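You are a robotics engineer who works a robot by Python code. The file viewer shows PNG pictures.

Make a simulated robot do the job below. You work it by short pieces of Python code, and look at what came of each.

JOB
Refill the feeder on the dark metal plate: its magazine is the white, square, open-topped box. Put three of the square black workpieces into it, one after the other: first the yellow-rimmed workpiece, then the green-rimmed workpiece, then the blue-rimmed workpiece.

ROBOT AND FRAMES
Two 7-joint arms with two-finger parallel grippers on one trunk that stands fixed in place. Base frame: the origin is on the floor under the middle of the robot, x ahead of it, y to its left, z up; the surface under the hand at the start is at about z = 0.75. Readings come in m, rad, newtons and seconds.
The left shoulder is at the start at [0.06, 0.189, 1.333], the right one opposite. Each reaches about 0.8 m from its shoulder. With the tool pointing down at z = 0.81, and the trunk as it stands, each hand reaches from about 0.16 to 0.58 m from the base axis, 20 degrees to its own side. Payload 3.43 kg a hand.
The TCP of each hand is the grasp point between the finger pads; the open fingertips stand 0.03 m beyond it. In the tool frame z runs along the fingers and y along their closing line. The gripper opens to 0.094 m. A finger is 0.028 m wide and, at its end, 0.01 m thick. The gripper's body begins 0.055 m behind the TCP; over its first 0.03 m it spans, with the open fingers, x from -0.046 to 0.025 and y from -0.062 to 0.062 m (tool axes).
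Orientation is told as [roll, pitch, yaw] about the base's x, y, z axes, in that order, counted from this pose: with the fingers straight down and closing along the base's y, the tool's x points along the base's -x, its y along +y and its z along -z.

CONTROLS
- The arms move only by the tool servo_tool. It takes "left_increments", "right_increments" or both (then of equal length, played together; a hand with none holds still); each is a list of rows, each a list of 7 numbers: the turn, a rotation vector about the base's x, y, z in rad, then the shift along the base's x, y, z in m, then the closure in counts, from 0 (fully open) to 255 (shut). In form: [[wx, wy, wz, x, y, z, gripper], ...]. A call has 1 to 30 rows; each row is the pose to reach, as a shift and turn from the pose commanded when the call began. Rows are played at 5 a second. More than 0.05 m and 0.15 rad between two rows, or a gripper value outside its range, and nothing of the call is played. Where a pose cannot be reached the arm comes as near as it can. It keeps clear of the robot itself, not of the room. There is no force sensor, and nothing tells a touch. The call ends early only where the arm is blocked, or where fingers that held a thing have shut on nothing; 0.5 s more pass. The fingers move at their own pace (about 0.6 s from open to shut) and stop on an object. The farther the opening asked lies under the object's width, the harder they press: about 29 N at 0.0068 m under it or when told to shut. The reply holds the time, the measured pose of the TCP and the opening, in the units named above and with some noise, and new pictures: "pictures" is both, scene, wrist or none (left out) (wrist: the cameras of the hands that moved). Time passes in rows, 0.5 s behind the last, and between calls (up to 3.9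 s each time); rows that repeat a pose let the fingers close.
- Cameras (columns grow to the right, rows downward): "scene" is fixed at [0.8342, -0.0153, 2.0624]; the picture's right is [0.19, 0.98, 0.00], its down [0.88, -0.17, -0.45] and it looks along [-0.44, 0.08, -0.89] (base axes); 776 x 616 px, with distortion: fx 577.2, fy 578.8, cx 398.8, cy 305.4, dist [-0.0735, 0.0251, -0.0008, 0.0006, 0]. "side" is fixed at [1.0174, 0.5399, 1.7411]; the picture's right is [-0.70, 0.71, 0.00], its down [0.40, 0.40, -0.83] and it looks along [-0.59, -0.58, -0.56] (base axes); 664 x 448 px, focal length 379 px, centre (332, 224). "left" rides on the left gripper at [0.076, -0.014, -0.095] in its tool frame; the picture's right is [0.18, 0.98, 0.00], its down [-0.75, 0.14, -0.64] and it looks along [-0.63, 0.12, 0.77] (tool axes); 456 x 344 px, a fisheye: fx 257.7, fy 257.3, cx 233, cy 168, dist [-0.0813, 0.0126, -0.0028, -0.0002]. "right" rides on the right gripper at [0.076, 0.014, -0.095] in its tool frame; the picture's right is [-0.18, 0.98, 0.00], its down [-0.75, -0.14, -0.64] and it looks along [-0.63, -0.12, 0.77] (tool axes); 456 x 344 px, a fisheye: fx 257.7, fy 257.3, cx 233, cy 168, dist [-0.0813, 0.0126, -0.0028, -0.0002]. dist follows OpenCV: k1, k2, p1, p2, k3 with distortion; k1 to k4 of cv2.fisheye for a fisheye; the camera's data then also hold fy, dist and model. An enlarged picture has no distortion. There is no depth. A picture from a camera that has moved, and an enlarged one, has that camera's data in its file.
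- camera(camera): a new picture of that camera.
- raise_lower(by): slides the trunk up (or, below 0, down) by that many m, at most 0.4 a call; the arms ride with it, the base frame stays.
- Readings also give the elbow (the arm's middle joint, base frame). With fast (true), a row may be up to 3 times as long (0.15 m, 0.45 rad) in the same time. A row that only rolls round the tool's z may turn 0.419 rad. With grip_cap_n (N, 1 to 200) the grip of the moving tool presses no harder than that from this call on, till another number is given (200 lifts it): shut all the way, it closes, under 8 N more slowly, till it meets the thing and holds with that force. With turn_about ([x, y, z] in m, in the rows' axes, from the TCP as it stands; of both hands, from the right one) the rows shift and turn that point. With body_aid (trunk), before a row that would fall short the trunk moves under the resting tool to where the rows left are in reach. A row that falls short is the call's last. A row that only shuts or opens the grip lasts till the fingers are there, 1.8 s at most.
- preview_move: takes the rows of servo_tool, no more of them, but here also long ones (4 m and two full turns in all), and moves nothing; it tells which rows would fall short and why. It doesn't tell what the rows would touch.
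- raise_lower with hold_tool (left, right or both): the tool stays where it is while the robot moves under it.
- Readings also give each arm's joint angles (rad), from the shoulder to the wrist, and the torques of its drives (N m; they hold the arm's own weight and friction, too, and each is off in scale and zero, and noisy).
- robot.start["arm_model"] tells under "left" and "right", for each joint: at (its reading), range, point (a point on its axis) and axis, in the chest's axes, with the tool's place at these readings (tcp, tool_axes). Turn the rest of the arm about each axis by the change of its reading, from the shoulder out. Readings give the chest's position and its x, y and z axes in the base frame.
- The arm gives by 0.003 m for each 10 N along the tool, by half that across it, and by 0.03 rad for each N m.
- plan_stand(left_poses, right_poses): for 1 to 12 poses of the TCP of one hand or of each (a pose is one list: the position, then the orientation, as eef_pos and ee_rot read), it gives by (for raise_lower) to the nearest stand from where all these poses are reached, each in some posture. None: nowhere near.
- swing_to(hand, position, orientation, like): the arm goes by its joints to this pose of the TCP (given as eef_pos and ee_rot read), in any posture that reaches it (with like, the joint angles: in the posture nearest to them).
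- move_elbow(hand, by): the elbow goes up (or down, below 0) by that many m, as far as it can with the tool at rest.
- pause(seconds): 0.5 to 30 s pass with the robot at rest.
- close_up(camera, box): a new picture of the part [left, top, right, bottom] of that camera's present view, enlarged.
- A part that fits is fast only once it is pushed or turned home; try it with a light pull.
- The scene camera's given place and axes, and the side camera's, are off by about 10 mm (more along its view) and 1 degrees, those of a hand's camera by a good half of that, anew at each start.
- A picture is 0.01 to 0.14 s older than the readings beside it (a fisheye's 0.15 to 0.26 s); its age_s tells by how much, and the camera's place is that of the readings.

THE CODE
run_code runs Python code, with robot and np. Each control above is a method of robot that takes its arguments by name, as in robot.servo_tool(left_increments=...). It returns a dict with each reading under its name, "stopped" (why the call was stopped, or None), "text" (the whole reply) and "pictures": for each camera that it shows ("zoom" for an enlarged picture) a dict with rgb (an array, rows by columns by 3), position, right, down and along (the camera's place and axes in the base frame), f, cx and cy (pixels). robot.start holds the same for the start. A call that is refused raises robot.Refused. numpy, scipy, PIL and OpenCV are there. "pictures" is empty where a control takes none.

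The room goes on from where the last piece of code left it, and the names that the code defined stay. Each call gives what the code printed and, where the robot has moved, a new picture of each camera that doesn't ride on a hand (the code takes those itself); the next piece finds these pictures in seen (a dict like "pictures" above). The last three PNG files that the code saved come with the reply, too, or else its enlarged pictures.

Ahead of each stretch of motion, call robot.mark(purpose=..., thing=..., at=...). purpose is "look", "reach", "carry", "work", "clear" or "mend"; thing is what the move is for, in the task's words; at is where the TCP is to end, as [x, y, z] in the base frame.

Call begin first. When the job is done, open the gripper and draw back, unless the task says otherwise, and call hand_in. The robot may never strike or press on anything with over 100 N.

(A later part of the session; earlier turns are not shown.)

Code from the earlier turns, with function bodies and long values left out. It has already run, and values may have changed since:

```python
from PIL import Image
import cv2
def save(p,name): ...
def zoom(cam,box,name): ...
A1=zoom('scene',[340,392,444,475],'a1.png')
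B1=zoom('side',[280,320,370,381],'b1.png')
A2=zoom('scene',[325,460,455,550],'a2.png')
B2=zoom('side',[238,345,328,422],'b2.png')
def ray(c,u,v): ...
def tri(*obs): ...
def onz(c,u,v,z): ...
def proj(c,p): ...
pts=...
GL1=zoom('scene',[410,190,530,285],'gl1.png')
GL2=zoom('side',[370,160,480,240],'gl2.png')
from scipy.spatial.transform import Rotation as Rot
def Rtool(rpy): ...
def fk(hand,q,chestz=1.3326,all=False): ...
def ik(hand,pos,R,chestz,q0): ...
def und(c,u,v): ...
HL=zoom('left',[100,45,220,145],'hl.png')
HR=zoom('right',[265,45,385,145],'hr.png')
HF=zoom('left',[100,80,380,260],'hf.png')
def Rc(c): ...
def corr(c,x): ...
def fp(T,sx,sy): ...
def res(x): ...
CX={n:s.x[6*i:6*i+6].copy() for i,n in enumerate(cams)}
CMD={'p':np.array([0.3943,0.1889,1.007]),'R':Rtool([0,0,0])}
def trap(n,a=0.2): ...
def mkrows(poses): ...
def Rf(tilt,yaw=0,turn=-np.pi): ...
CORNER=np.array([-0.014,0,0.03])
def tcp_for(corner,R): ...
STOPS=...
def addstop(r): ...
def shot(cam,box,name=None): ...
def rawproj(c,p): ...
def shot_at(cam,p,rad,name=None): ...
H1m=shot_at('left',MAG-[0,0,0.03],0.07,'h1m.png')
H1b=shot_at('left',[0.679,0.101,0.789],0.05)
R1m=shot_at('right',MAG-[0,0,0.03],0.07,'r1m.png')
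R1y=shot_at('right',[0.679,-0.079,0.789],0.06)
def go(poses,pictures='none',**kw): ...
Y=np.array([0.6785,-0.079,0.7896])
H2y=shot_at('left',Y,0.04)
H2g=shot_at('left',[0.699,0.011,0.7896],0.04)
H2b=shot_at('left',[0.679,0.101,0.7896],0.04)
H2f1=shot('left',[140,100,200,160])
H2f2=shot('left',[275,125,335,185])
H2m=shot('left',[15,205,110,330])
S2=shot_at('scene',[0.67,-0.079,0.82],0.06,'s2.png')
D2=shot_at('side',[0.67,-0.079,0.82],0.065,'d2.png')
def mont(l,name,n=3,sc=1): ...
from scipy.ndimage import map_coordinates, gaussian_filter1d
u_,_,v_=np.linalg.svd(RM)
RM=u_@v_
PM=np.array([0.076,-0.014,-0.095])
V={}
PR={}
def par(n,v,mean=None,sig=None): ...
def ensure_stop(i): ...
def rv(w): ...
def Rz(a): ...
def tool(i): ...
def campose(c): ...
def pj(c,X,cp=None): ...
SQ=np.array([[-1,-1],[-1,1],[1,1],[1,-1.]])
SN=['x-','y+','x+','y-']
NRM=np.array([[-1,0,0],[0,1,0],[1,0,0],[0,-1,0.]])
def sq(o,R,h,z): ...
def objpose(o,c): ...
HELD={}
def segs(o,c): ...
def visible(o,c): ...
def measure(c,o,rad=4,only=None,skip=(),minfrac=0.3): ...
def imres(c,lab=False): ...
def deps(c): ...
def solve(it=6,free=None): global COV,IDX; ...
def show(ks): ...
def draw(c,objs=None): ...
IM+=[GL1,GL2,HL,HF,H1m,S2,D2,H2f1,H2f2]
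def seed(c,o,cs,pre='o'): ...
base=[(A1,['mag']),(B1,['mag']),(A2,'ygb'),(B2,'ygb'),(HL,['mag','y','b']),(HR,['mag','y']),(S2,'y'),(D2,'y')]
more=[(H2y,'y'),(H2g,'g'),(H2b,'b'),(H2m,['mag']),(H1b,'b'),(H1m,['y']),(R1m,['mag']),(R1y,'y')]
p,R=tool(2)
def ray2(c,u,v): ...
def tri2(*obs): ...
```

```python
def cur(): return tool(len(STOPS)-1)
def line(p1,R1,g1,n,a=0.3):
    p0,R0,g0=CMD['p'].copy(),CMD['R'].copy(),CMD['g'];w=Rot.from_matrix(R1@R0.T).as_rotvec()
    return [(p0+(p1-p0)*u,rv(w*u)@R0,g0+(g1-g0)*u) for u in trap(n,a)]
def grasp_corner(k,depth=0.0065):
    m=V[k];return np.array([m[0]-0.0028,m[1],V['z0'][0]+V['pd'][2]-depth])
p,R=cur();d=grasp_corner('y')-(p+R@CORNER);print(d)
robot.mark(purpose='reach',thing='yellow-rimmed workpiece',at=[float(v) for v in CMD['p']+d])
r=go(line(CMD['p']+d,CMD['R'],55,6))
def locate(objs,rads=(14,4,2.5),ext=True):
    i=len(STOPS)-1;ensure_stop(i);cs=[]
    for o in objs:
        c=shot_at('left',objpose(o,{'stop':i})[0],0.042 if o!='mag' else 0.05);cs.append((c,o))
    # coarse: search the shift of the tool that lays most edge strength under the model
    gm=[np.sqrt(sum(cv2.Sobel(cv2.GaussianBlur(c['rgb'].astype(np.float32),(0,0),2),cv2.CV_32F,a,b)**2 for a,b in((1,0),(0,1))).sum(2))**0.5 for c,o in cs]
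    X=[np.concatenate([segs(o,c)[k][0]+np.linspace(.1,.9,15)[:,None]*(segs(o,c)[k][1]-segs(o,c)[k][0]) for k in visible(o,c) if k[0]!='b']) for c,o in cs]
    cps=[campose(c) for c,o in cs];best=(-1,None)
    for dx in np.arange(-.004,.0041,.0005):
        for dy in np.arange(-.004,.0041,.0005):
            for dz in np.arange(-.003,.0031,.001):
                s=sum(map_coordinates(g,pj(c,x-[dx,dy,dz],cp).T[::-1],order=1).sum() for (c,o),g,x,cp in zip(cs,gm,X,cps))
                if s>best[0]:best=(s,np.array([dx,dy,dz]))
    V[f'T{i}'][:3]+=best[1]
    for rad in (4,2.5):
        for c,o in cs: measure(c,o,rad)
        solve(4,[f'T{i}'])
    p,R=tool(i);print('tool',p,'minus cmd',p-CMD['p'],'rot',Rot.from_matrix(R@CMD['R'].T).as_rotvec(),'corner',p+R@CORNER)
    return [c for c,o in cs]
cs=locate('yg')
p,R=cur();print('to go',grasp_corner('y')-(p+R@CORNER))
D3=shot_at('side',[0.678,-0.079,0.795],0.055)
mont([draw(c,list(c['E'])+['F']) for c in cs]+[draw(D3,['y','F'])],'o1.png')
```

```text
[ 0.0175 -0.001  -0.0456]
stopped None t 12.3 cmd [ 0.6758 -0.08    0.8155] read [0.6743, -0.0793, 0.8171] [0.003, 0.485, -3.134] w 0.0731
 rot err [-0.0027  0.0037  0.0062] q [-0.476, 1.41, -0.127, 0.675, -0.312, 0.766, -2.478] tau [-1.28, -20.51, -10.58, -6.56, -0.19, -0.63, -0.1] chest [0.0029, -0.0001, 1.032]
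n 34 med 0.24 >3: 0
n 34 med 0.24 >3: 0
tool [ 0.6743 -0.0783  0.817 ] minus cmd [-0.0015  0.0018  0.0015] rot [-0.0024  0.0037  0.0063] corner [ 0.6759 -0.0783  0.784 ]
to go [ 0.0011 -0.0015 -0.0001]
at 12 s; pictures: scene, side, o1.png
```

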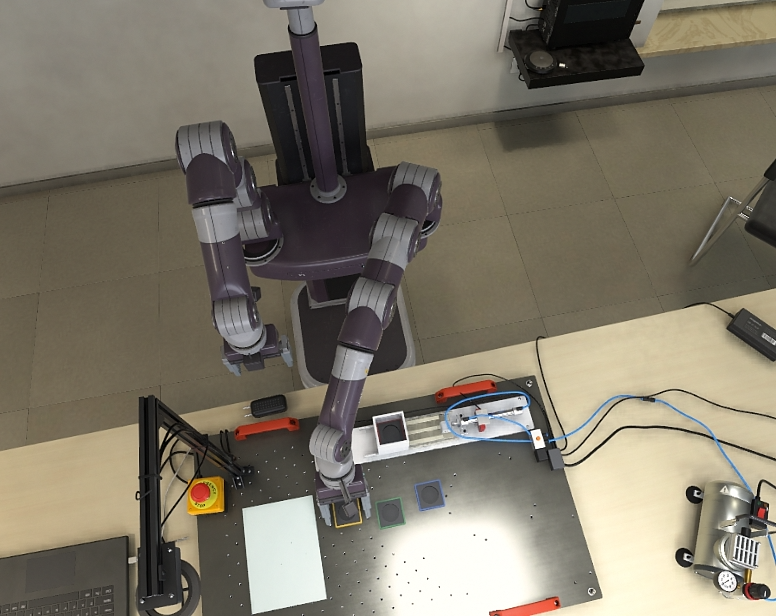

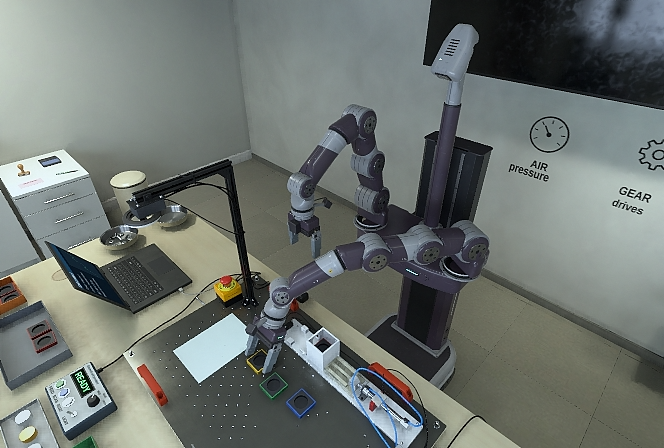

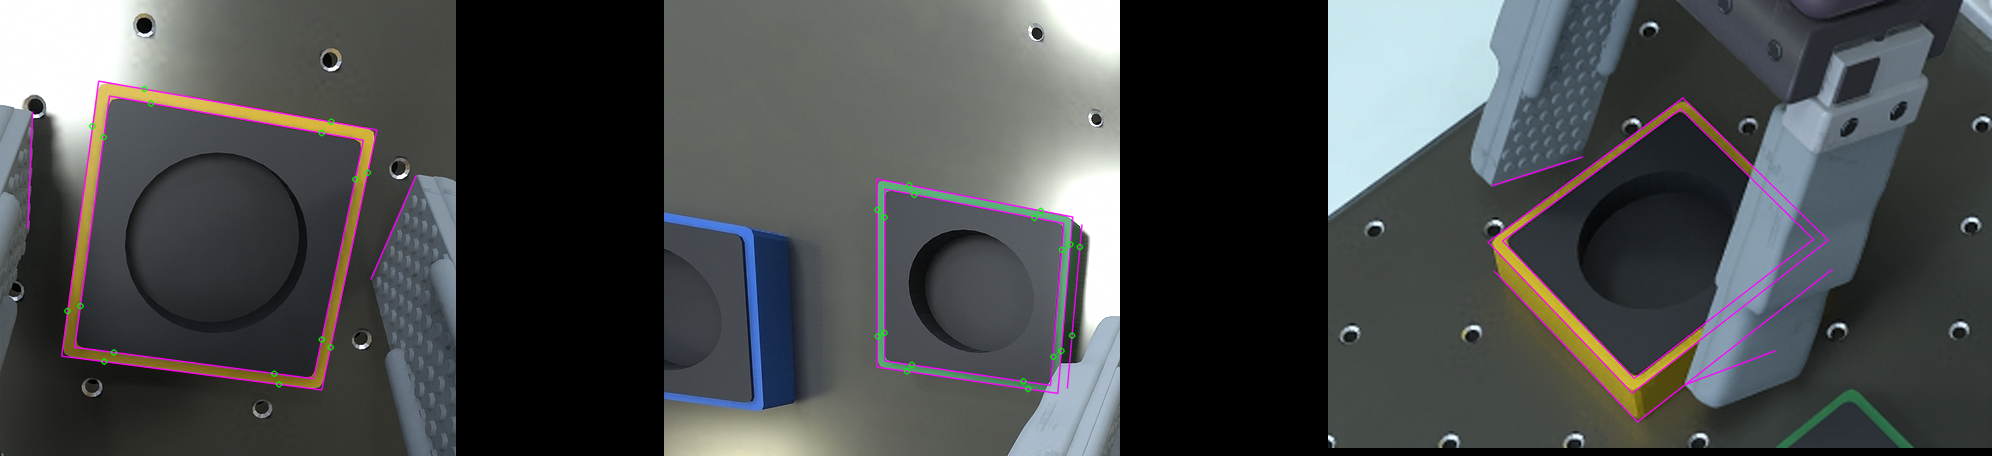

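```python
p1=CMD['p']+[0.001,-0.0012,0]
robot.mark(purpose='reach',thing='yellow-rimmed workpiece',at=[float(v) for v in p1])
r=go([(p1,CMD['R'],70),(p1,CMD['R'],255)],grip_cap_n=18)
def held(o,src,tilt):
    i=len(STOPS)-1;ensure_stop(i);HELD[o]=Rf(tilt);p,R=tool(i);Q=R@HELD[o].T
    if src in HELD: m=V[src].copy()
    else:
        t,Ro=objpose(src,None);m=np.r_[Q.T@(t-p),0,Rot.from_matrix(Q.T@Ro).as_rotvec()[1],0];m[1]=0
    par(o,m,sig=[.003]*3+[.03]*3)
    c=shot_at('left',objpose(o,{'stop':i})[0],0.045)
    for rad in (6,4,2.5): measure(c,o,rad);solve(4,[o])
    show([o]);print(' corner in levelled tool frame',HELD[o]@CORNER)
    return c
cs=locate('gb')
c=held('Hy0','y',28)
D4=shot_at('side',[0.678,-0.079,0.795],0.055)
mont([draw(c,['Hy0','F']),draw(D4,['Hy0','F']),D4],'o1.png')
```

```text
stopped None t 13.3 cmd [ 0.6768 -0.0812  0.8155] read [0.6758, -0.0811, 0.8167] [0.001, 0.485, 3.138] w 0.055
 rot err [-0.0009  0.0037 -0.0041] q [-0.478, 1.424, -0.133, 0.658, -0.311, 0.775, -2.491] tau [-0.92, -20.4, -10.8, -6.33, -0.05, -0.5, -0.16] chest [0.0028, -0.0002, 1.032]
n 36 med 0.36 >3: 1
n 36 med 0.37 >3: 1
tool [ 0.675  -0.0804  0.8175] minus cmd [-0.0017  0.0009  0.002 ] rot [-0.0013  0.0036 -0.0023] corner [ 0.6766 -0.0804  0.7844]
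n 16 med 0.22 >3: 0
n 16 med 0.2 >3: 0
n 16 med 0.17 >3: 0
Hy0 [ 0.0043 -0.0001 -0.0269  0.0005 -0.0011  0.002 ] +- [0.     0.     0.0002 0.0085 0.0077 0.0016]
 corner in levelled tool frame [ 0.0017 -0.     -0.0331]
at 13 s; pictures: scene, side, o1.png
```

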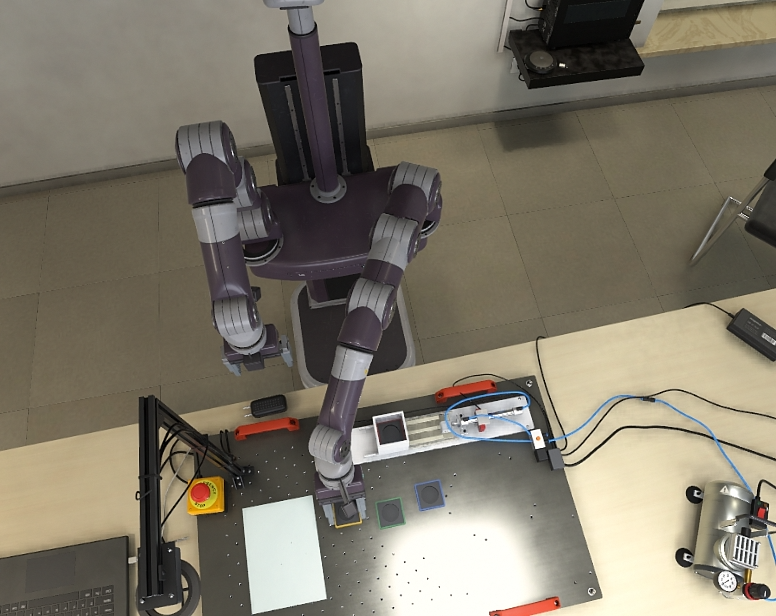

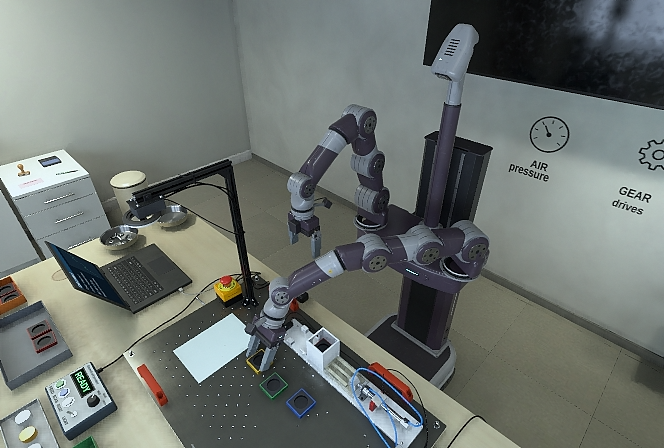

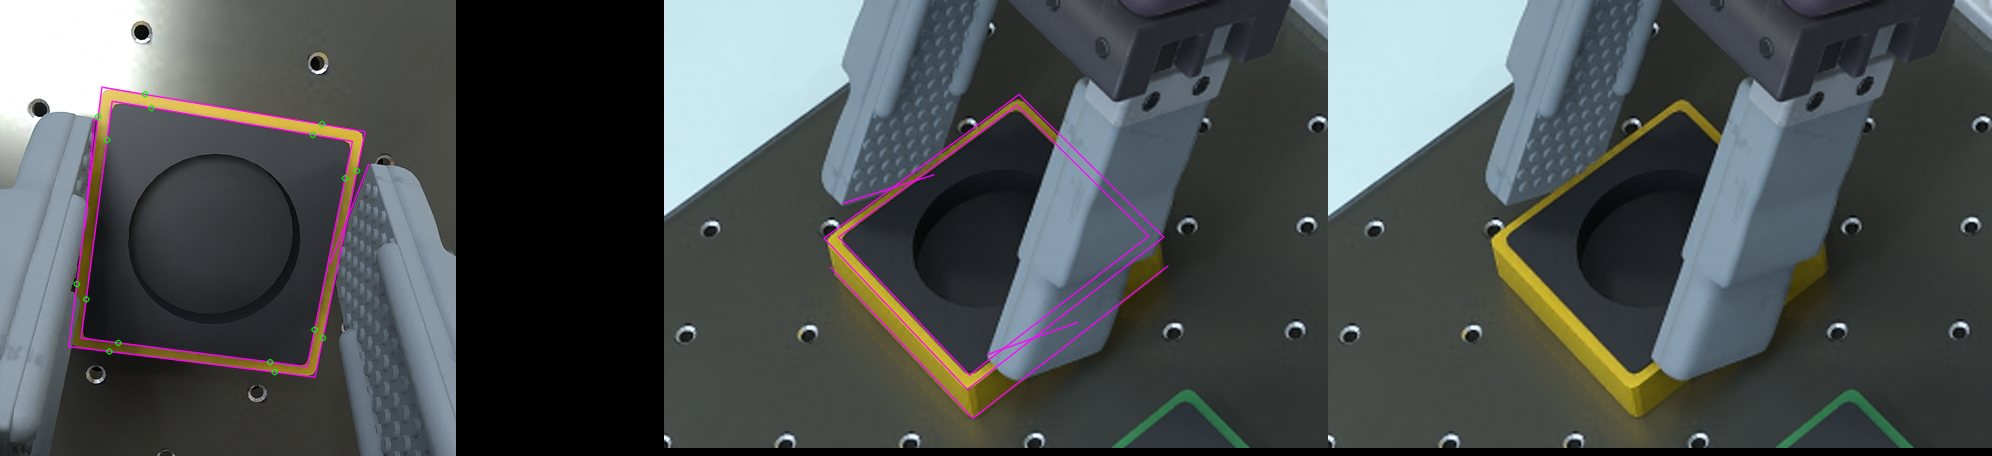

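```python
def bez(ctrl,R1,g1,n,a=0.3,gfun=None):
    Pc=np.array([CMD['p']]+list(ctrl));t=np.linspace(0,1,400)[:,None]
    from math import comb
    m=len(Pc)-1;B=sum(comb(m,k)*t**k*(1-t)**(m-k)*Pc[k] for k in range(m+1))
    s=np.r_[0,np.cumsum(np.linalg.norm(np.diff(B,axis=0),axis=1))];s/=s[-1]
    R0,g0=CMD['R'].copy(),CMD['g'];w=Rot.from_matrix(R1@R0.T).as_rotvec()
    return [(np.array([np.interp(u,s,B[:,j]) for j in range(3)]),rv(w*u)@R0,gfun(u) if gfun else g0+(g1-g0)*u) for u in trap(n,a)]
def boxpts(lo,hi,n=6): return np.stack(np.meshgrid(*[np.linspace(a,b,n) for a,b in zip(lo,hi)]),-1).reshape(-1,3)
def clearance(poses,o=None):
    m=V['mag'];lo=np.array([m[0]-.0335,m[1]-.0335,0.77]);hi=np.array([m[0]+.0335,m[1]+.0335,m[2]]);out=[]
    for p,R,g in poses:
        w=max(0.028,0.047*(1-g/255))
        X=np.concatenate([boxpts([-.046,-.02,-.11],[0,.02,-.055]),boxpts([-.025,-.065,-.11],[.025,.065,-.055]),boxpts([-.016,w,-.055],[.016,w+.015,.03]),boxpts([-.016,-w-.015,-.055],[.016,-w,.03])])@R.T+p
        if o: X=np.r_[X,(boxpts([-.028,-.028,-.012],[.028,.028,0])+V[o][:3])@(R@HELD[o].T).T+p]
        out.append(np.linalg.norm(np.maximum(0,np.maximum(lo-X,X-hi)),axis=1).min())
    return np.array(out)
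def above(o,h): return V['mag'][:3]+[0,0,h+0.012]-V[o][:3]
p3=above('Hy0',0.008)
poses=bez([CMD['p']+[-0.005,0,0.125],p3+[0.025,-0.02,0.055],p3],Rf(28),255,18)
print(clearance(poses,'Hy0'))
pr=robot.preview_move(left_increments=mkrows(poses));print(pr['text'])
if 'every row' in pr['text'] and clearance(poses,'Hy0').min()>0.0075:
    robot.mark(purpose='carry',thing='yellow-rimmed workpiece',at=[float(v) for v in p3])
    r=go(poses);ensure_stop(len(STOPS)-1)
    H5=shot_at('left',V['mag'][:3],0.055);D5=shot_at('side',V['mag'][:3]+[0,0,.005],0.055);S5=shot_at('scene',V['mag'][:3]+[0,0,.005],0.055);R5=shot_at('right',V['mag'][:3]+[0,0,.005],0.055)
    mont([H5,D5,S5,R5],'o1.png',2)
```

```text
[0.0504 0.0528 0.0556 0.0591 0.0625 0.0692 0.0675 0.0529 0.0404 0.0333
 0.0344 0.0359 0.0336 0.0281 0.021  0.0143 0.0097 0.008 ]
every row is in reach
stopped None t 17.2 cmd [0.5363 0.0411 0.9091] read [0.5348, 0.0406, 0.9103] [0.001, 0.485, 3.138] w 0.055
 rot err [-0.0009  0.0037 -0.0041] q [-0.37, 0.489, 0.199, 1.74, -0.595, 0.304, -2.241] tau [-1.08, -14.55, -8.51, -5.34, 0.08, -0.42, -0.16] chest [0.0024, 0.0002, 1.032]
at 17 s; pictures: scene, side, o1.png
```

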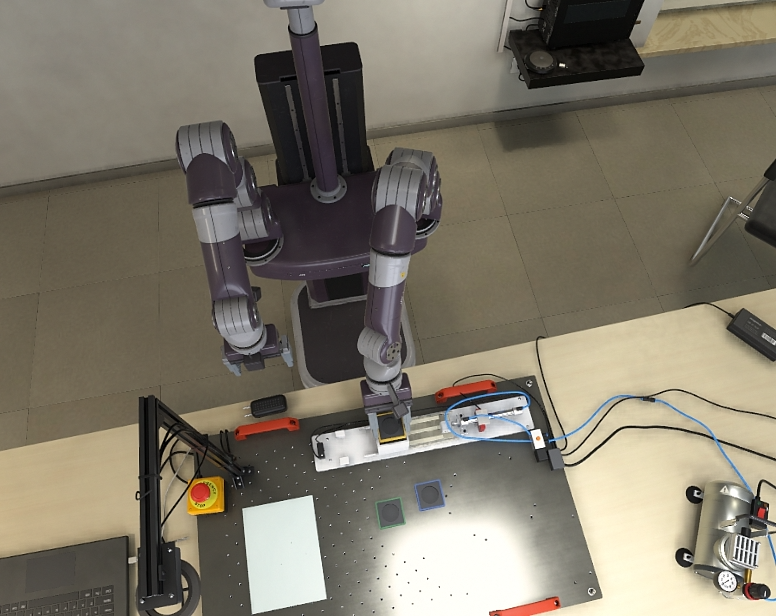

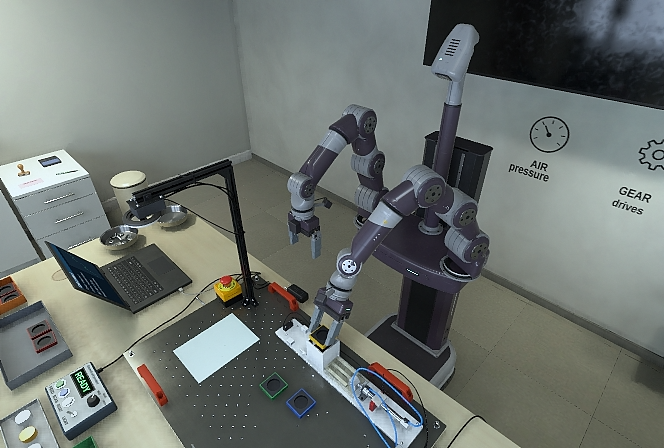

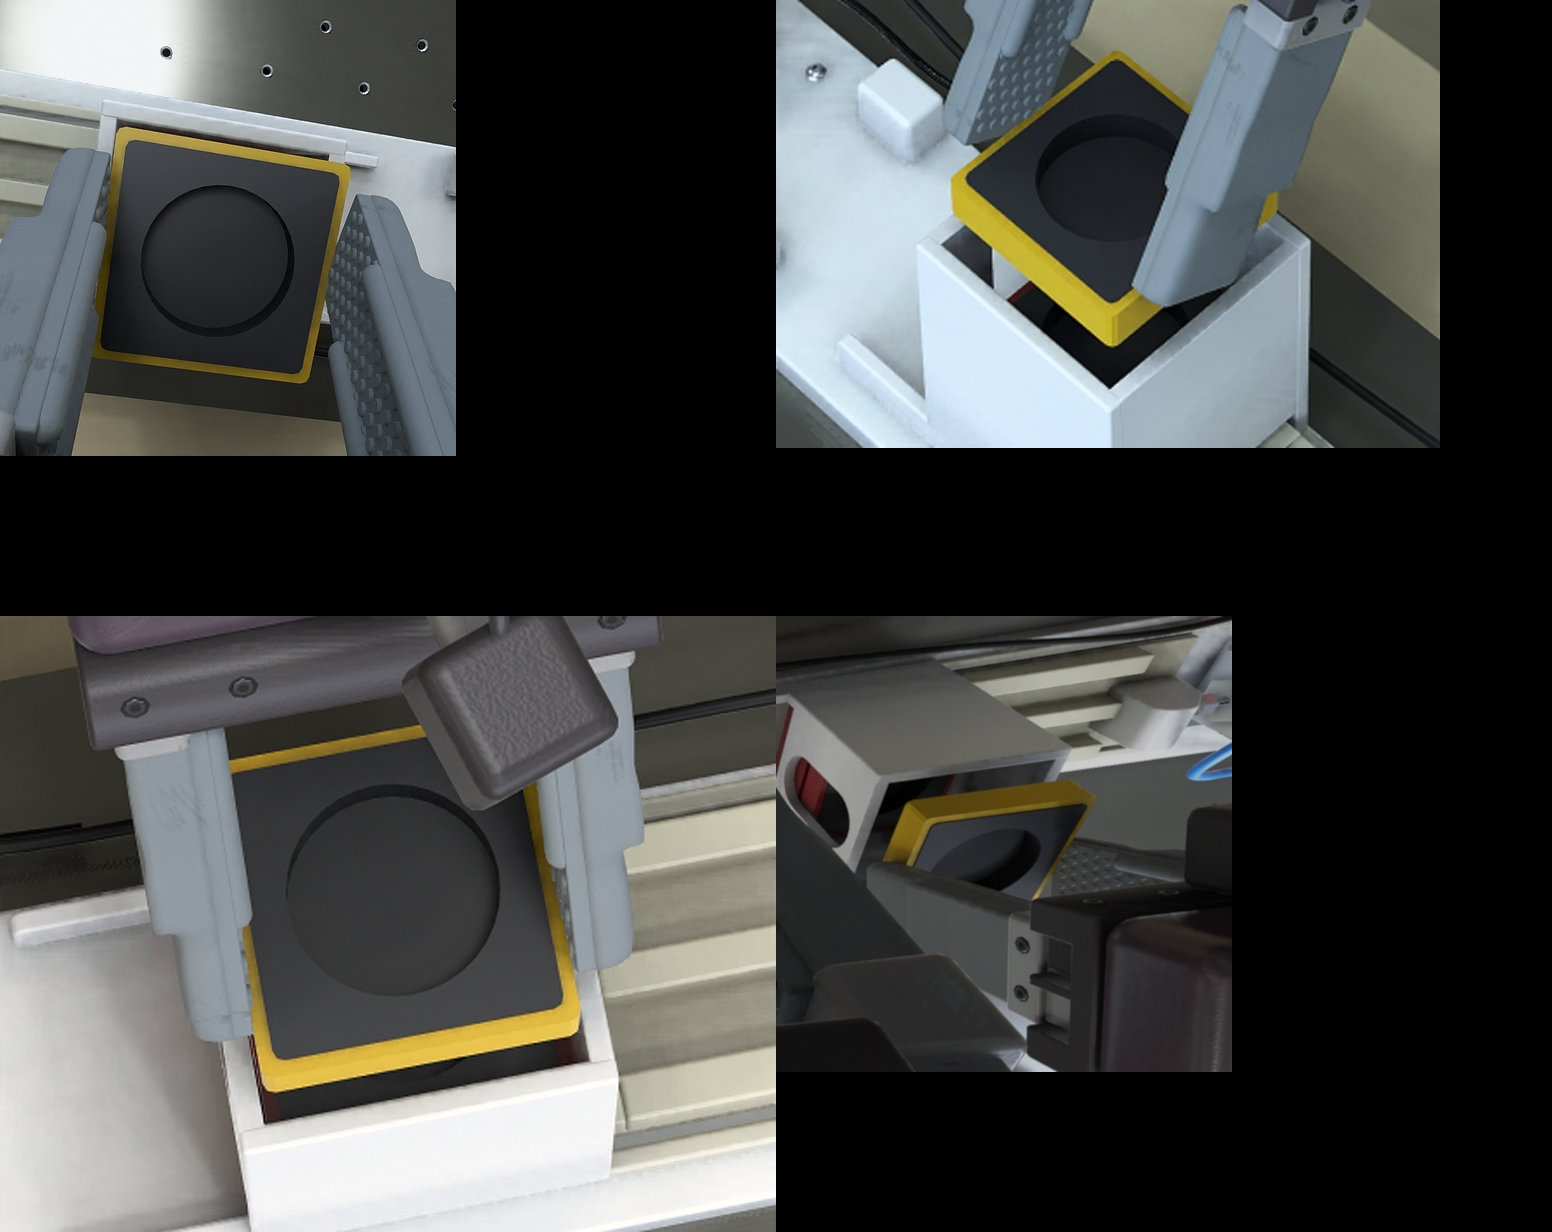

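```python
cs=locate('gb')
c=held('Hy1','Hy0',28)
i=len(STOPS)-1
for rad in (4,2.5):
    measure(H5,'mag',rad,only=['ox+','ix+','oy+','iy+'],minfrac=0.12)
    for im in (D5,S5): measure(im,'Hy1',rad);measure(im,'mag',rad,skip=['ox+'])
    measure(R5,'mag',rad);measure(R5,'Hy1',rad)
    solve(4)
def rel(o):
    t,Ro=objpose(o,{'stop':len(STOPS)-1});m,Rm=objpose('mag',None)
    b=t+Ro@[0,0,-0.012];w=Rot.from_matrix(Ro@Rm.T).as_rotvec()
    print('bottom centre - mouth (mm)',((b-m)*1000).round(2),'rot',w);return b-m,w
rel('Hy1');show(['mag','magd','pd','left','Hy1',f'T{i}'])
p,R=cur();print(p-CMD['p'],Rot.from_matrix(R@CMD['R'].T).as_rotvec(),'corner',p+R@CORNER)
for im in cs+[c,H5,D5,S5,R5]:
    r_,l=imres(im,True);print(im['cam'],im['stop'],len(r_),np.sqrt((r_**2).mean()).round(2) if len(r_) else None,[(a,round(float(b),1)) for a,b in zip(l,r_) if abs(b)>3])
mont([draw(H5,['mag','Hy1']),draw(D5),draw(S5),draw(R5)],'o1.png',2)
```

```text
n 28 med 0.46 >3: 0
n 28 med 0.46 >3: 0
tool [0.5357 0.0407 0.9121] minus cmd [-0.0006 -0.0004  0.0029] rot [-0.0011  0.0033 -0.0029] corner [0.5373 0.0407 0.879 ]
n 16 med 0.25 >3: 1
n 16 med 0.27 >3: 0
n 16 med 0.27 >3: 0
Hy1 [ 0.0044 -0.0002 -0.0269  0.0006  0.0001  0.0022] +- [0.0001 0.0001 0.0002 0.0088 0.0081 0.0018]
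 corner in levelled tool frame [ 0.0017 -0.     -0.0331]
n 582 med 0.34 >3: 11
n 582 med 0.34 >3: 8
bottom centre - mouth (mm) [-1.28 -0.26  9.98] rot [-0.0042  0.002  -0.0038]
mag [0.5409 0.0407 0.8621 0.0034] +- [0.0005 0.0004 0.0007 0.0017]
magd [0.0334 0.0292 0.073 ] +- [0.0001 0.0001 0.005 ]
pd [0.028  0.0256 0.0111 0.0004] +- [0.     0.     0.0001 0.    ]
left [-0.0028 -0.0062 -0.0036  0.0001 -0.0005  0.0011] +- [0.0001 0.0003 0.0005 0.0008 0.0007 0.0013]
Hy1 [ 0.0043 -0.0001 -0.027  -0.003   0.0002  0.0035] +- [0.0002 0.0001 0.0006 0.0032 0.0025 0.0017]
T5 [ 0.0006  0.0001  0.0008 -0.0003 -0.0019  0.0001] +- [0.0004 0.0004 0.0005 0.0008 0.0008 0.0006]
[-0.0009 -0.0004  0.002 ] [-0.0012  0.0018 -0.0039] corner [0.5371 0.0407 0.8781]
left 5 14 0.5 []
left 5 14 0.57 []
left 5 16 0.51 []
left 5 8 1.65 []
side 5 22 0.78 []
scene 5 26 1.23 [('Hy1:oy-', 3.6)]
right 5 8 1.03 []
at 17 s; pictures: o1.png
```

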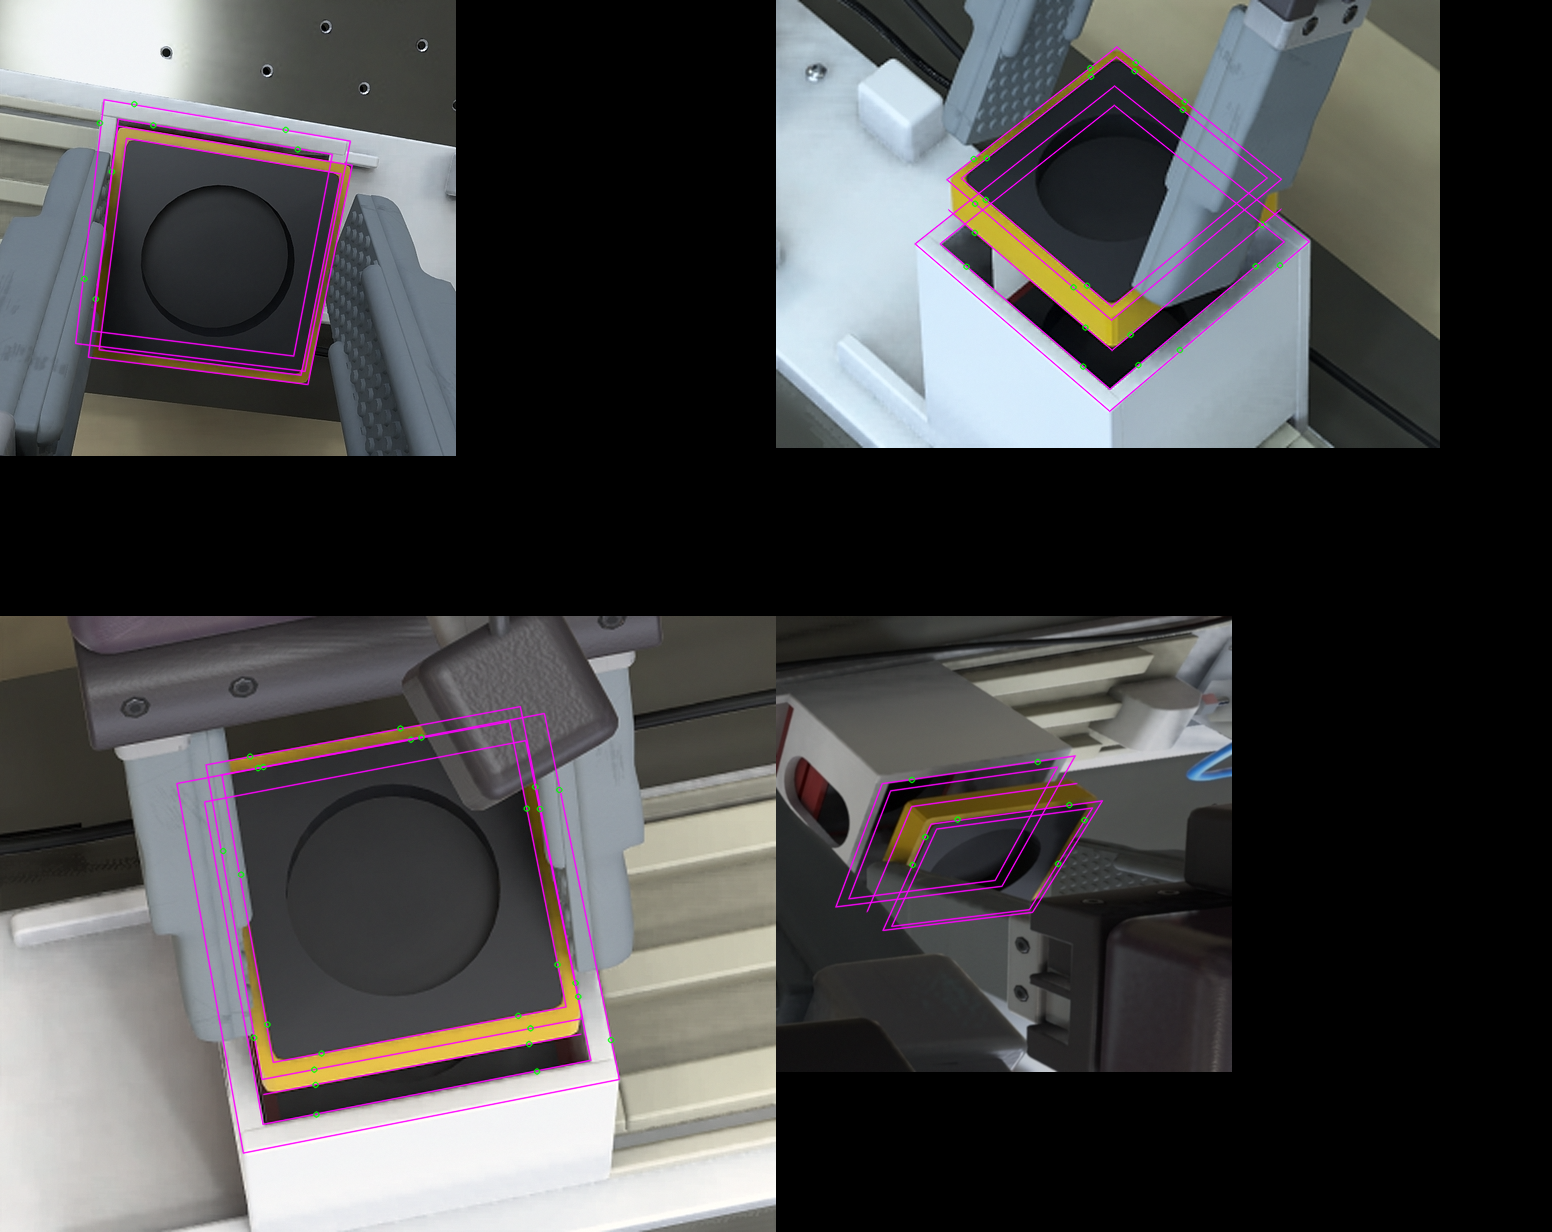

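```python
for k in ['oy+','iy+']: H5['E']['mag'].pop(k,None)
S5['E']['mag']={k:v for k,v in S5['E']['mag'].items() if k=='ix+'}
S5['E']['Hy1'].pop('oy-',None)
solve(4);e,w=rel('Hy1')
p1=CMD['p']-e+[0,0,0.0018]
robot.mark(purpose='carry',thing='yellow-rimmed workpiece',at=[float(v) for v in p1])
r=go(line(p1,Rz(0.002)@CMD['R'],255,4))
def atmouth(o,src,tilt,others):
    i=len(STOPS)-1;ensure_stop(i);cs=[]
    if others: cs=locate(others)
    c=held(o,src,tilt)
    m=V['mag'][:3]
    H=shot_at('left',m,0.05);D=shot_at('side',m+[0,0,.005],0.055);S=shot_at('scene',m+[0,0,.005],0.055)
    for rad in ((4,2.5) if others else (6,4,2.5)):
        measure(H,'mag',rad,only=['ox+'])
        measure(D,o,rad,only=['ix+','iy-','oy-','ix-','ox-']);measure(S,o,rad,only=['ix+','ix-','ox-','iy+'])
        solve(4,[o,f'T{i}'])
    e,w=rel(o);p,R=cur();print('minus cmd',p-CMD['p'],'finger corner over rim',(p+R@CORNER)[2]-m[2])
    for im in cs+[c,H,D,S]:
        r_,l=imres(im,True);print(im['cam'],len(r_),np.sqrt((r_**2).mean()).round(2) if len(r_) else None,[(a,round(float(b),1)) for a,b in zip(l,r_) if abs(b)>3])
    mont([H,D,S,draw(H,['mag',o]),draw(D,['mag',o,'F']),draw(S,['mag',o])],'o1.png',3,0.85)
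    return e,w
e,w=atmouth('Hy2','Hy1',28,'gb')
```

```text
n 570 med 0.35 >3: 6
bottom centre - mouth (mm) [-1.24 -0.23 10.03] rot [-0.0047  0.0012 -0.0029]
stopped None t 18.2 cmd [0.5375 0.0413 0.9009] read [0.5378, 0.0416, 0.9015] [0.001, 0.483, 3.138] w 0.055
 rot err [-0.0009  0.0057 -0.0061] q [-0.368, 0.499, 0.216, 1.731, -0.628, 0.288, -2.21] tau [-0.93, -14.71, -8.58, -5.15, 0.07, -0.47, -0.16] chest [0.0024, 0.0002, 1.032]
n 28 med 0.47 >3: 0
n 28 med 0.46 >3: 0
tool [0.5361 0.0417 0.9042] minus cmd [-0.0015  0.0004  0.0033] rot [-0.0008  0.0055 -0.0047] corner [0.5376 0.0417 0.8711]
n 16 med 0.15 >3: 0
n 16 med 0.25 >3: 1
n 16 med 0.17 >3: 0
Hy2 [ 0.0044 -0.0001 -0.0269  0.0003 -0.0012  0.0021] +- [0.0001 0.0001 0.0002 0.0088 0.008  0.0017]
 corner in levelled tool frame [ 0.0017 -0.     -0.0331]
n 62 med 0.64 >3: 2
n 62 med 0.61 >3: 2
bottom centre - mouth (mm) [-0.37  0.8   2.28] rot [-0.0014  0.0048 -0.0028]
minus cmd [-0.0013  0.0004  0.0027] finger corner over rim 0.008487084095941677
left 14 0.97 []
left 14 1.5 []
left 16 0.93 []
left 2 4.19 [('mag:ox+', -4.4), ('mag:ox+', -4.0)]
side 10 0.54 []
scene 6 0.51 []
at 18 s; pictures: scene, side, o1.png
```

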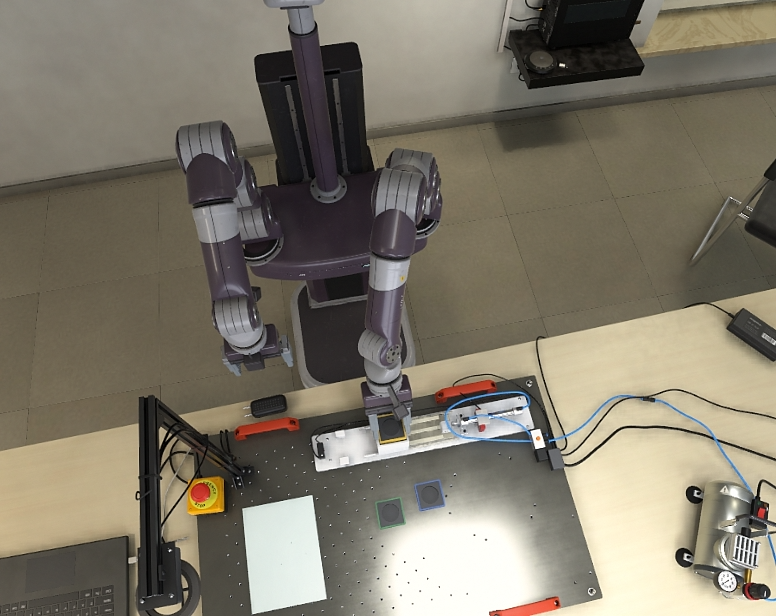

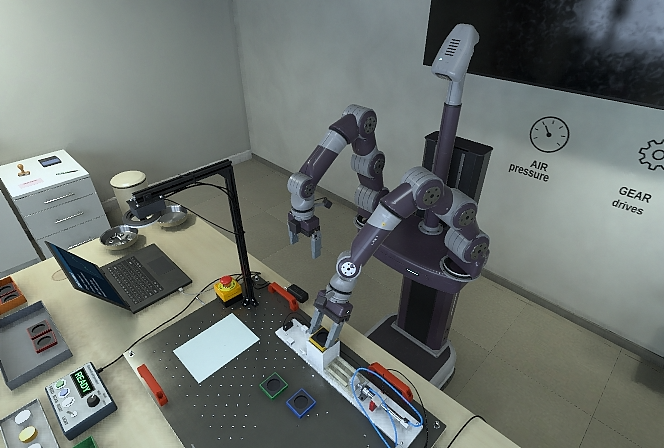

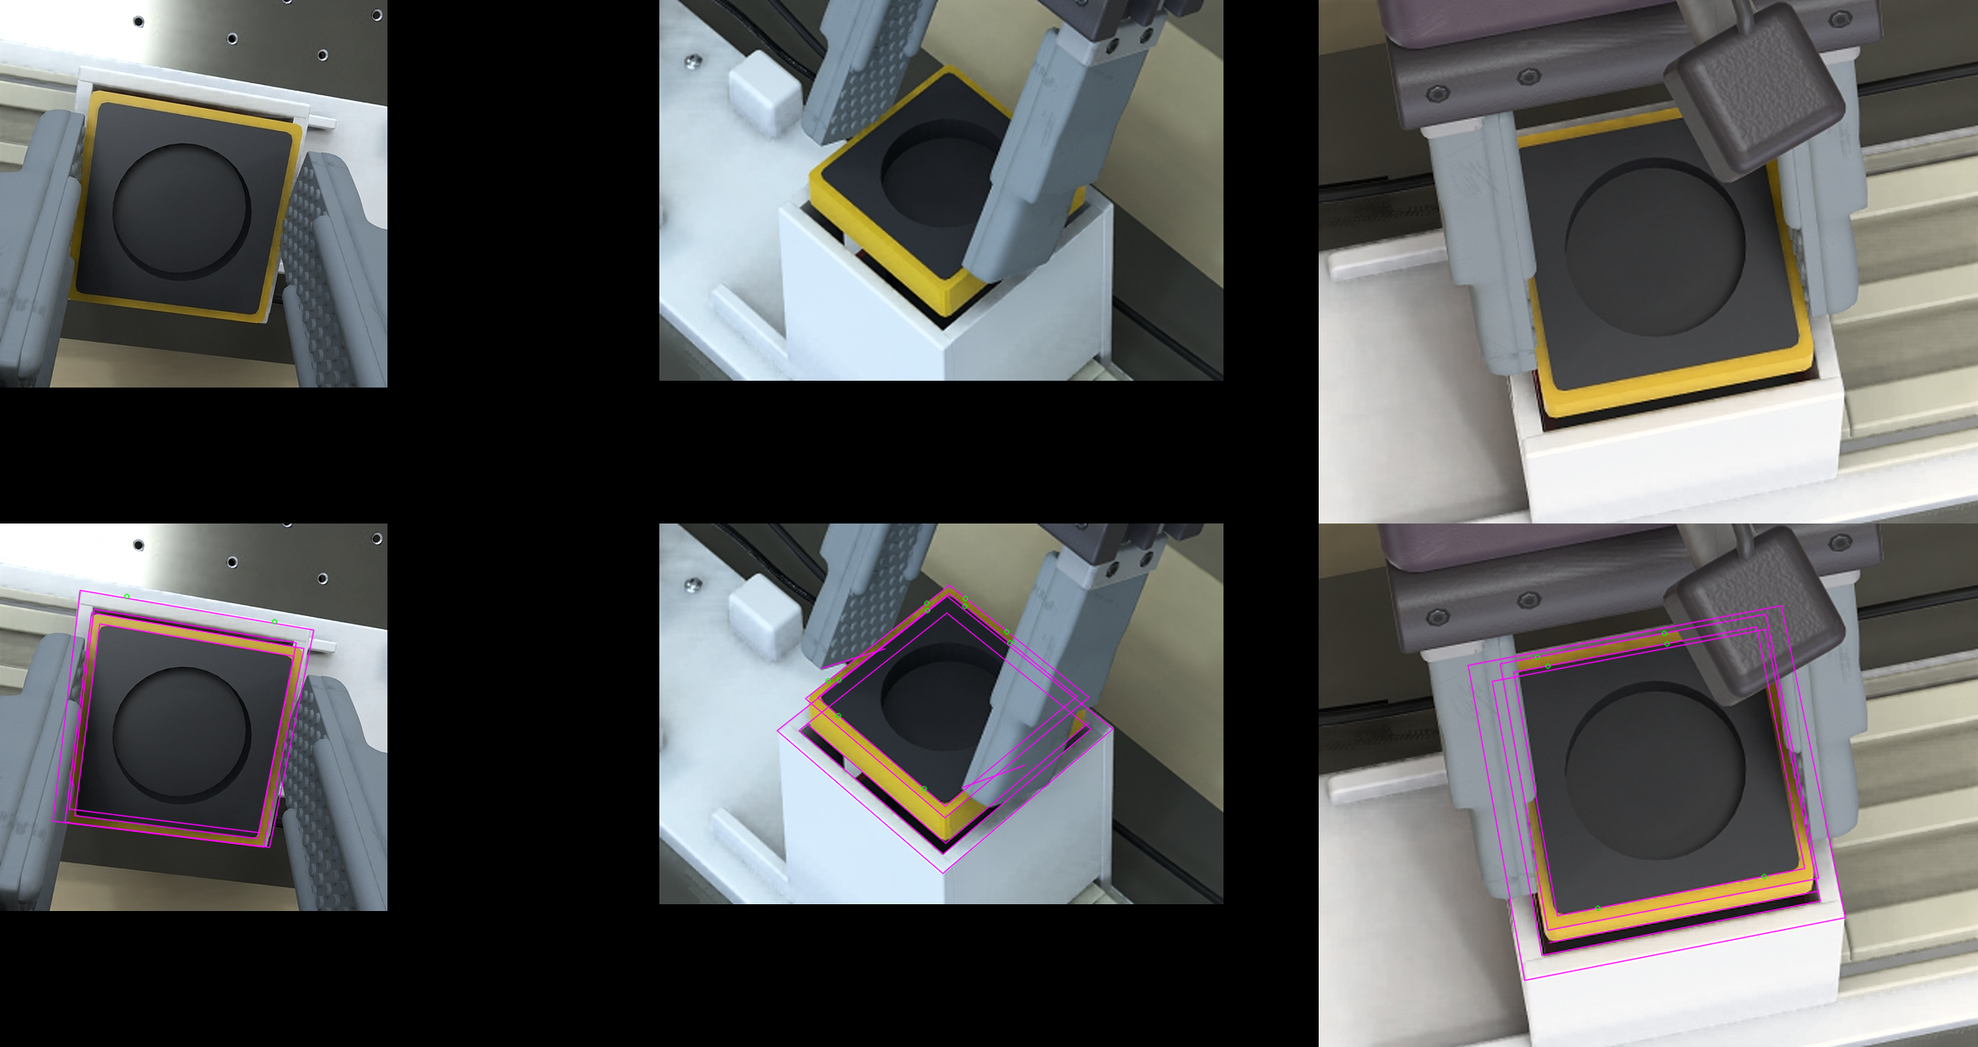

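```python
def insert(e,thing,gap=0.0013,k=0.8):
    p,R=cur();dz=-((p+R@CORNER)[2]-V['mag'][2]-gap);d=np.array([-k*e[0],-k*e[1],dz]);p0=CMD['p'].copy()
    robot.mark(purpose='carry',thing=thing,at=[float(v) for v in p0+d])
    return go([(p0+d*[min(1,a),min(1,a),u],CMD['R'],255) for a,u in zip([.7,1,1,1,1],[.06,.22,.5,.82,1])])
r=insert(e,'yellow-rimmed workpiece')
e,w=atmouth('Hy3','Hy2',28,'gb')
```

```text
stopped None t 19.9 cmd [0.5378 0.0407 0.8937] read [0.5361, 0.0408, 0.8959] [0.003, 0.485, 3.14] w 0.055
 rot err [-0.0027  0.0037 -0.005 ] q [-0.368, 0.506, 0.232, 1.721, -0.66, 0.276, -2.173] tau [-1.79, -13.08, -7.19, -4.62, 0.05, -0.43, -0.17] chest [0.0011, 0.0002, 1.0318]
n 28 med 0.25 >3: 0
n 28 med 0.25 >3: 0
tool [0.5366 0.041  0.8958] minus cmd [-0.0012  0.0003  0.0021] rot [-0.002   0.0038 -0.0057] corner [0.5382 0.0409 0.8627]
n 16 med 0.23 >3: 1
n 16 med 0.23 >3: 1
n 16 med 0.23 >3: 1
Hy3 [ 0.0044 -0.0001 -0.0271 -0.0003 -0.0023  0.0027] +- [0.     0.0001 0.0002 0.0087 0.0078 0.0017]
 corner in levelled tool frame [ 0.0017 -0.     -0.0331]
n 62 med 0.48 >3: 1
n 64 med 0.49 >3: 1
bottom centre - mouth (mm) [-0.03 -0.41 -5.08] rot [-0.0003  0.005  -0.0031]
minus cmd [-0.0012 -0.0003  0.0022] finger corner over rim 0.000864259771274134
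left 14 0.61 []
left 14 0.56 []
left 16 0.98 [('Hy3:oy+', 3.1)]
left 2 2.08 []
side 10 0.67 []
scene 8 0.79 []
at 20 s; pictures: scene, side, o1.png
```

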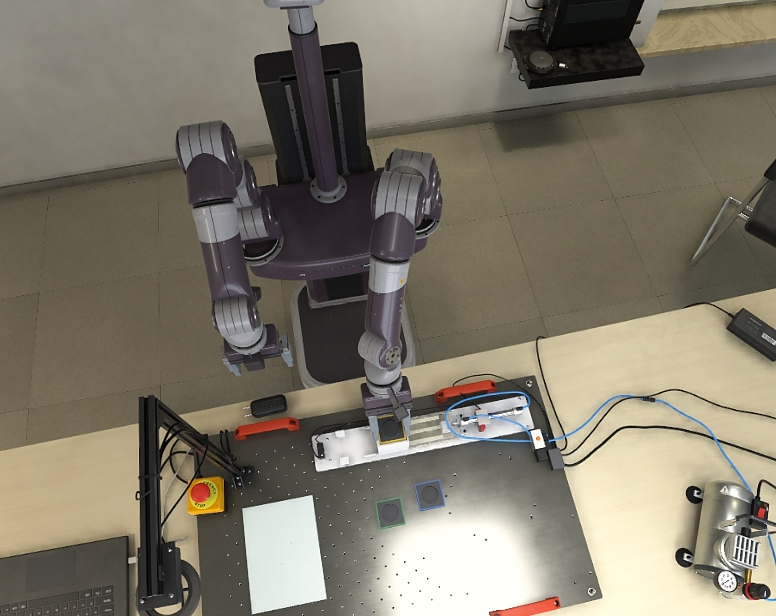

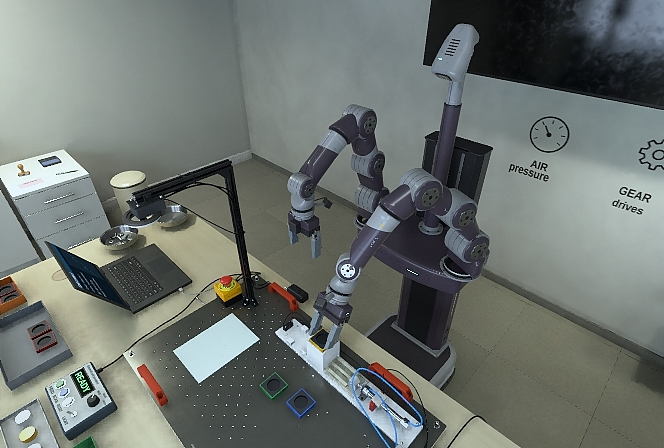

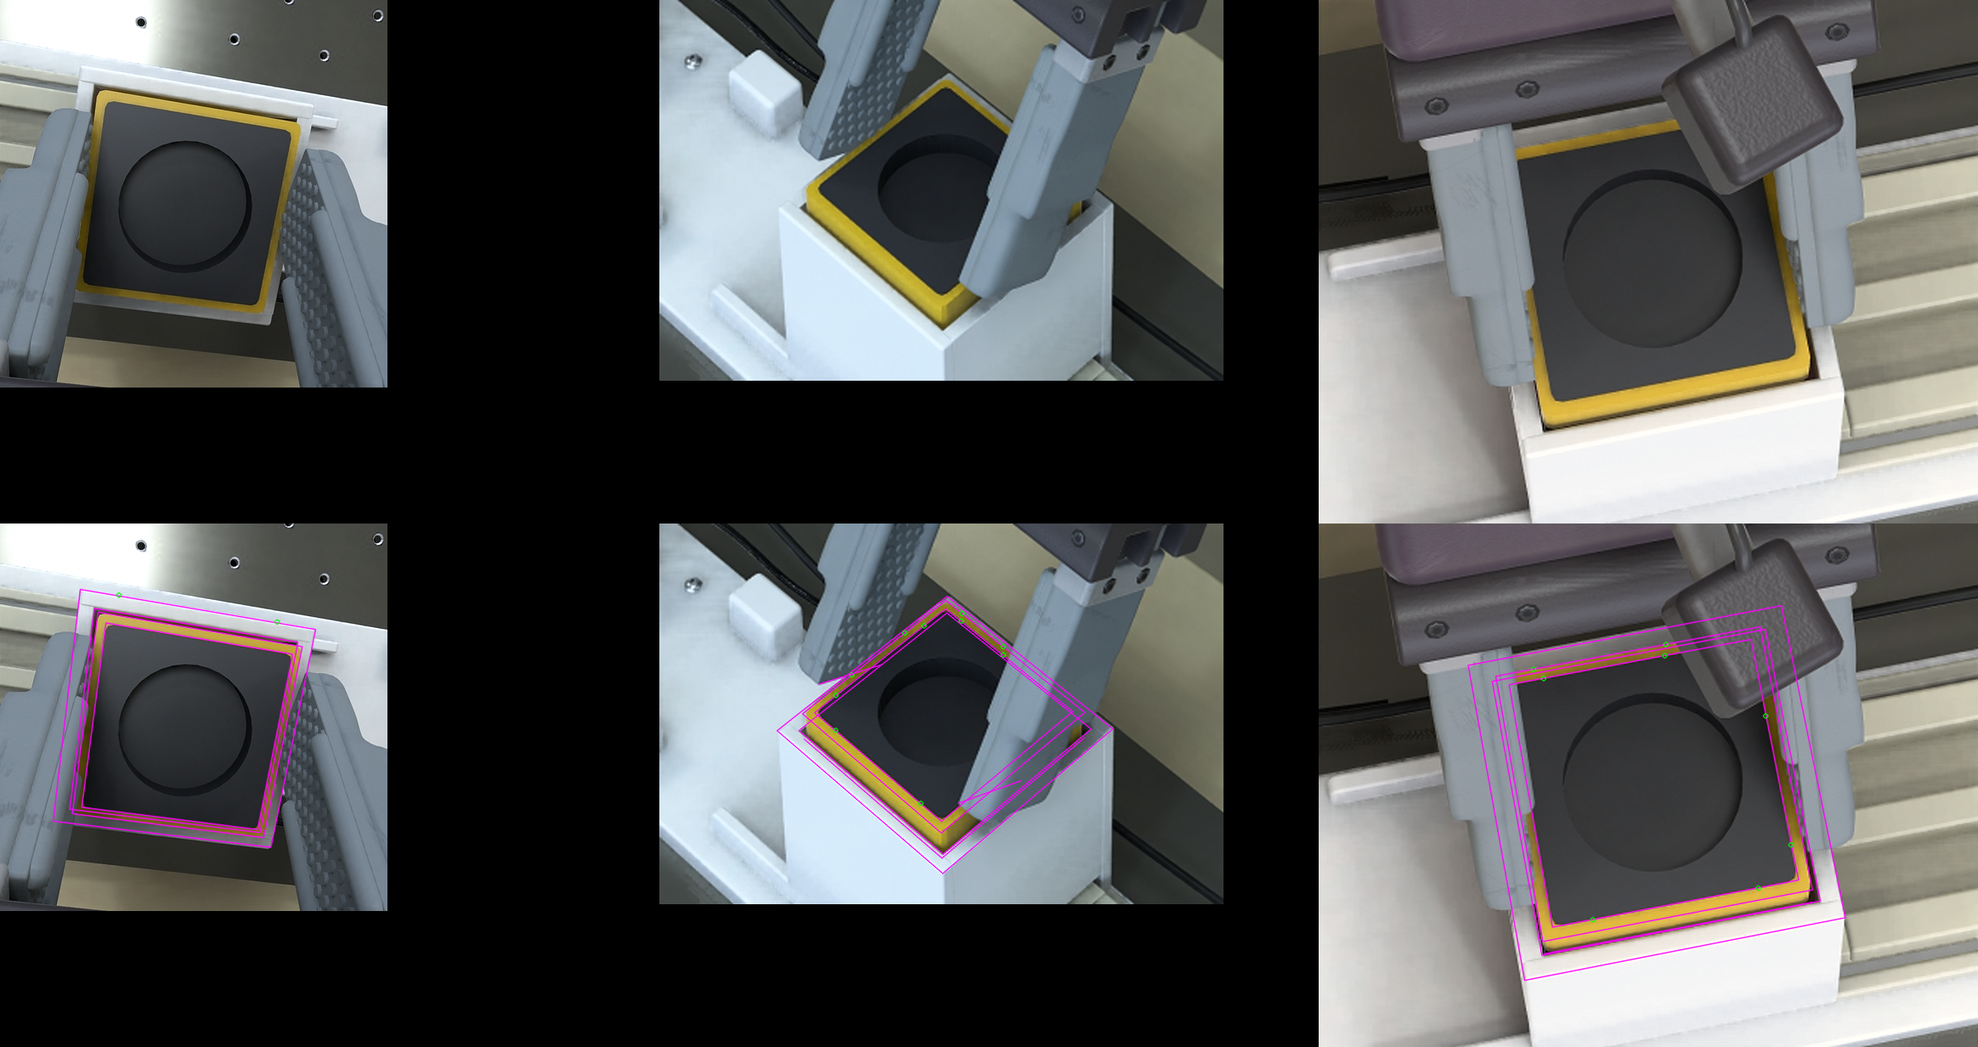

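```python
PLACE={'y':(CMD['p'].copy(),CMD['R'].copy(),V['Hy3'].copy())}
def release(thing):
    p1=CMD['p']+[0,0,0.0008]
    robot.mark(purpose='clear',thing=thing,at=[float(v) for v in p1])
    r=go([(p1,CMD['R'],55)]);ensure_stop(len(STOPS)-1)
    m=V['mag'][:3]
    H=shot_at('left',m,0.05);D=shot_at('side',m+[0,0,-.005],0.055);S=shot_at('scene',m+[0,0,-.005],0.055);Rr=shot_at('right',m+[0,0,-.02],0.06)
    mont([H,D,S,Rr],'o1.png',2)
    return H,D,S,Rr
H,D,S,Rr=release('yellow-rimmed workpiece')
```

```text
stopped None t 20.7 cmd [0.5378 0.0407 0.8945] read [0.537, 0.0402, 0.8947] [0.004, 0.488, -3.136] w 0.0741
 rot err [-0.0035  0.0007  0.0017] q [-0.372, 0.506, 0.237, 1.717, -0.67, 0.281, -2.154] tau [-1.24, -14.81, -8.49, -4.85, -0.03, -0.43, -0.13] chest [0.0013, 0.0002, 1.0318]
at 21 s; pictures: scene, side, o1.png
```

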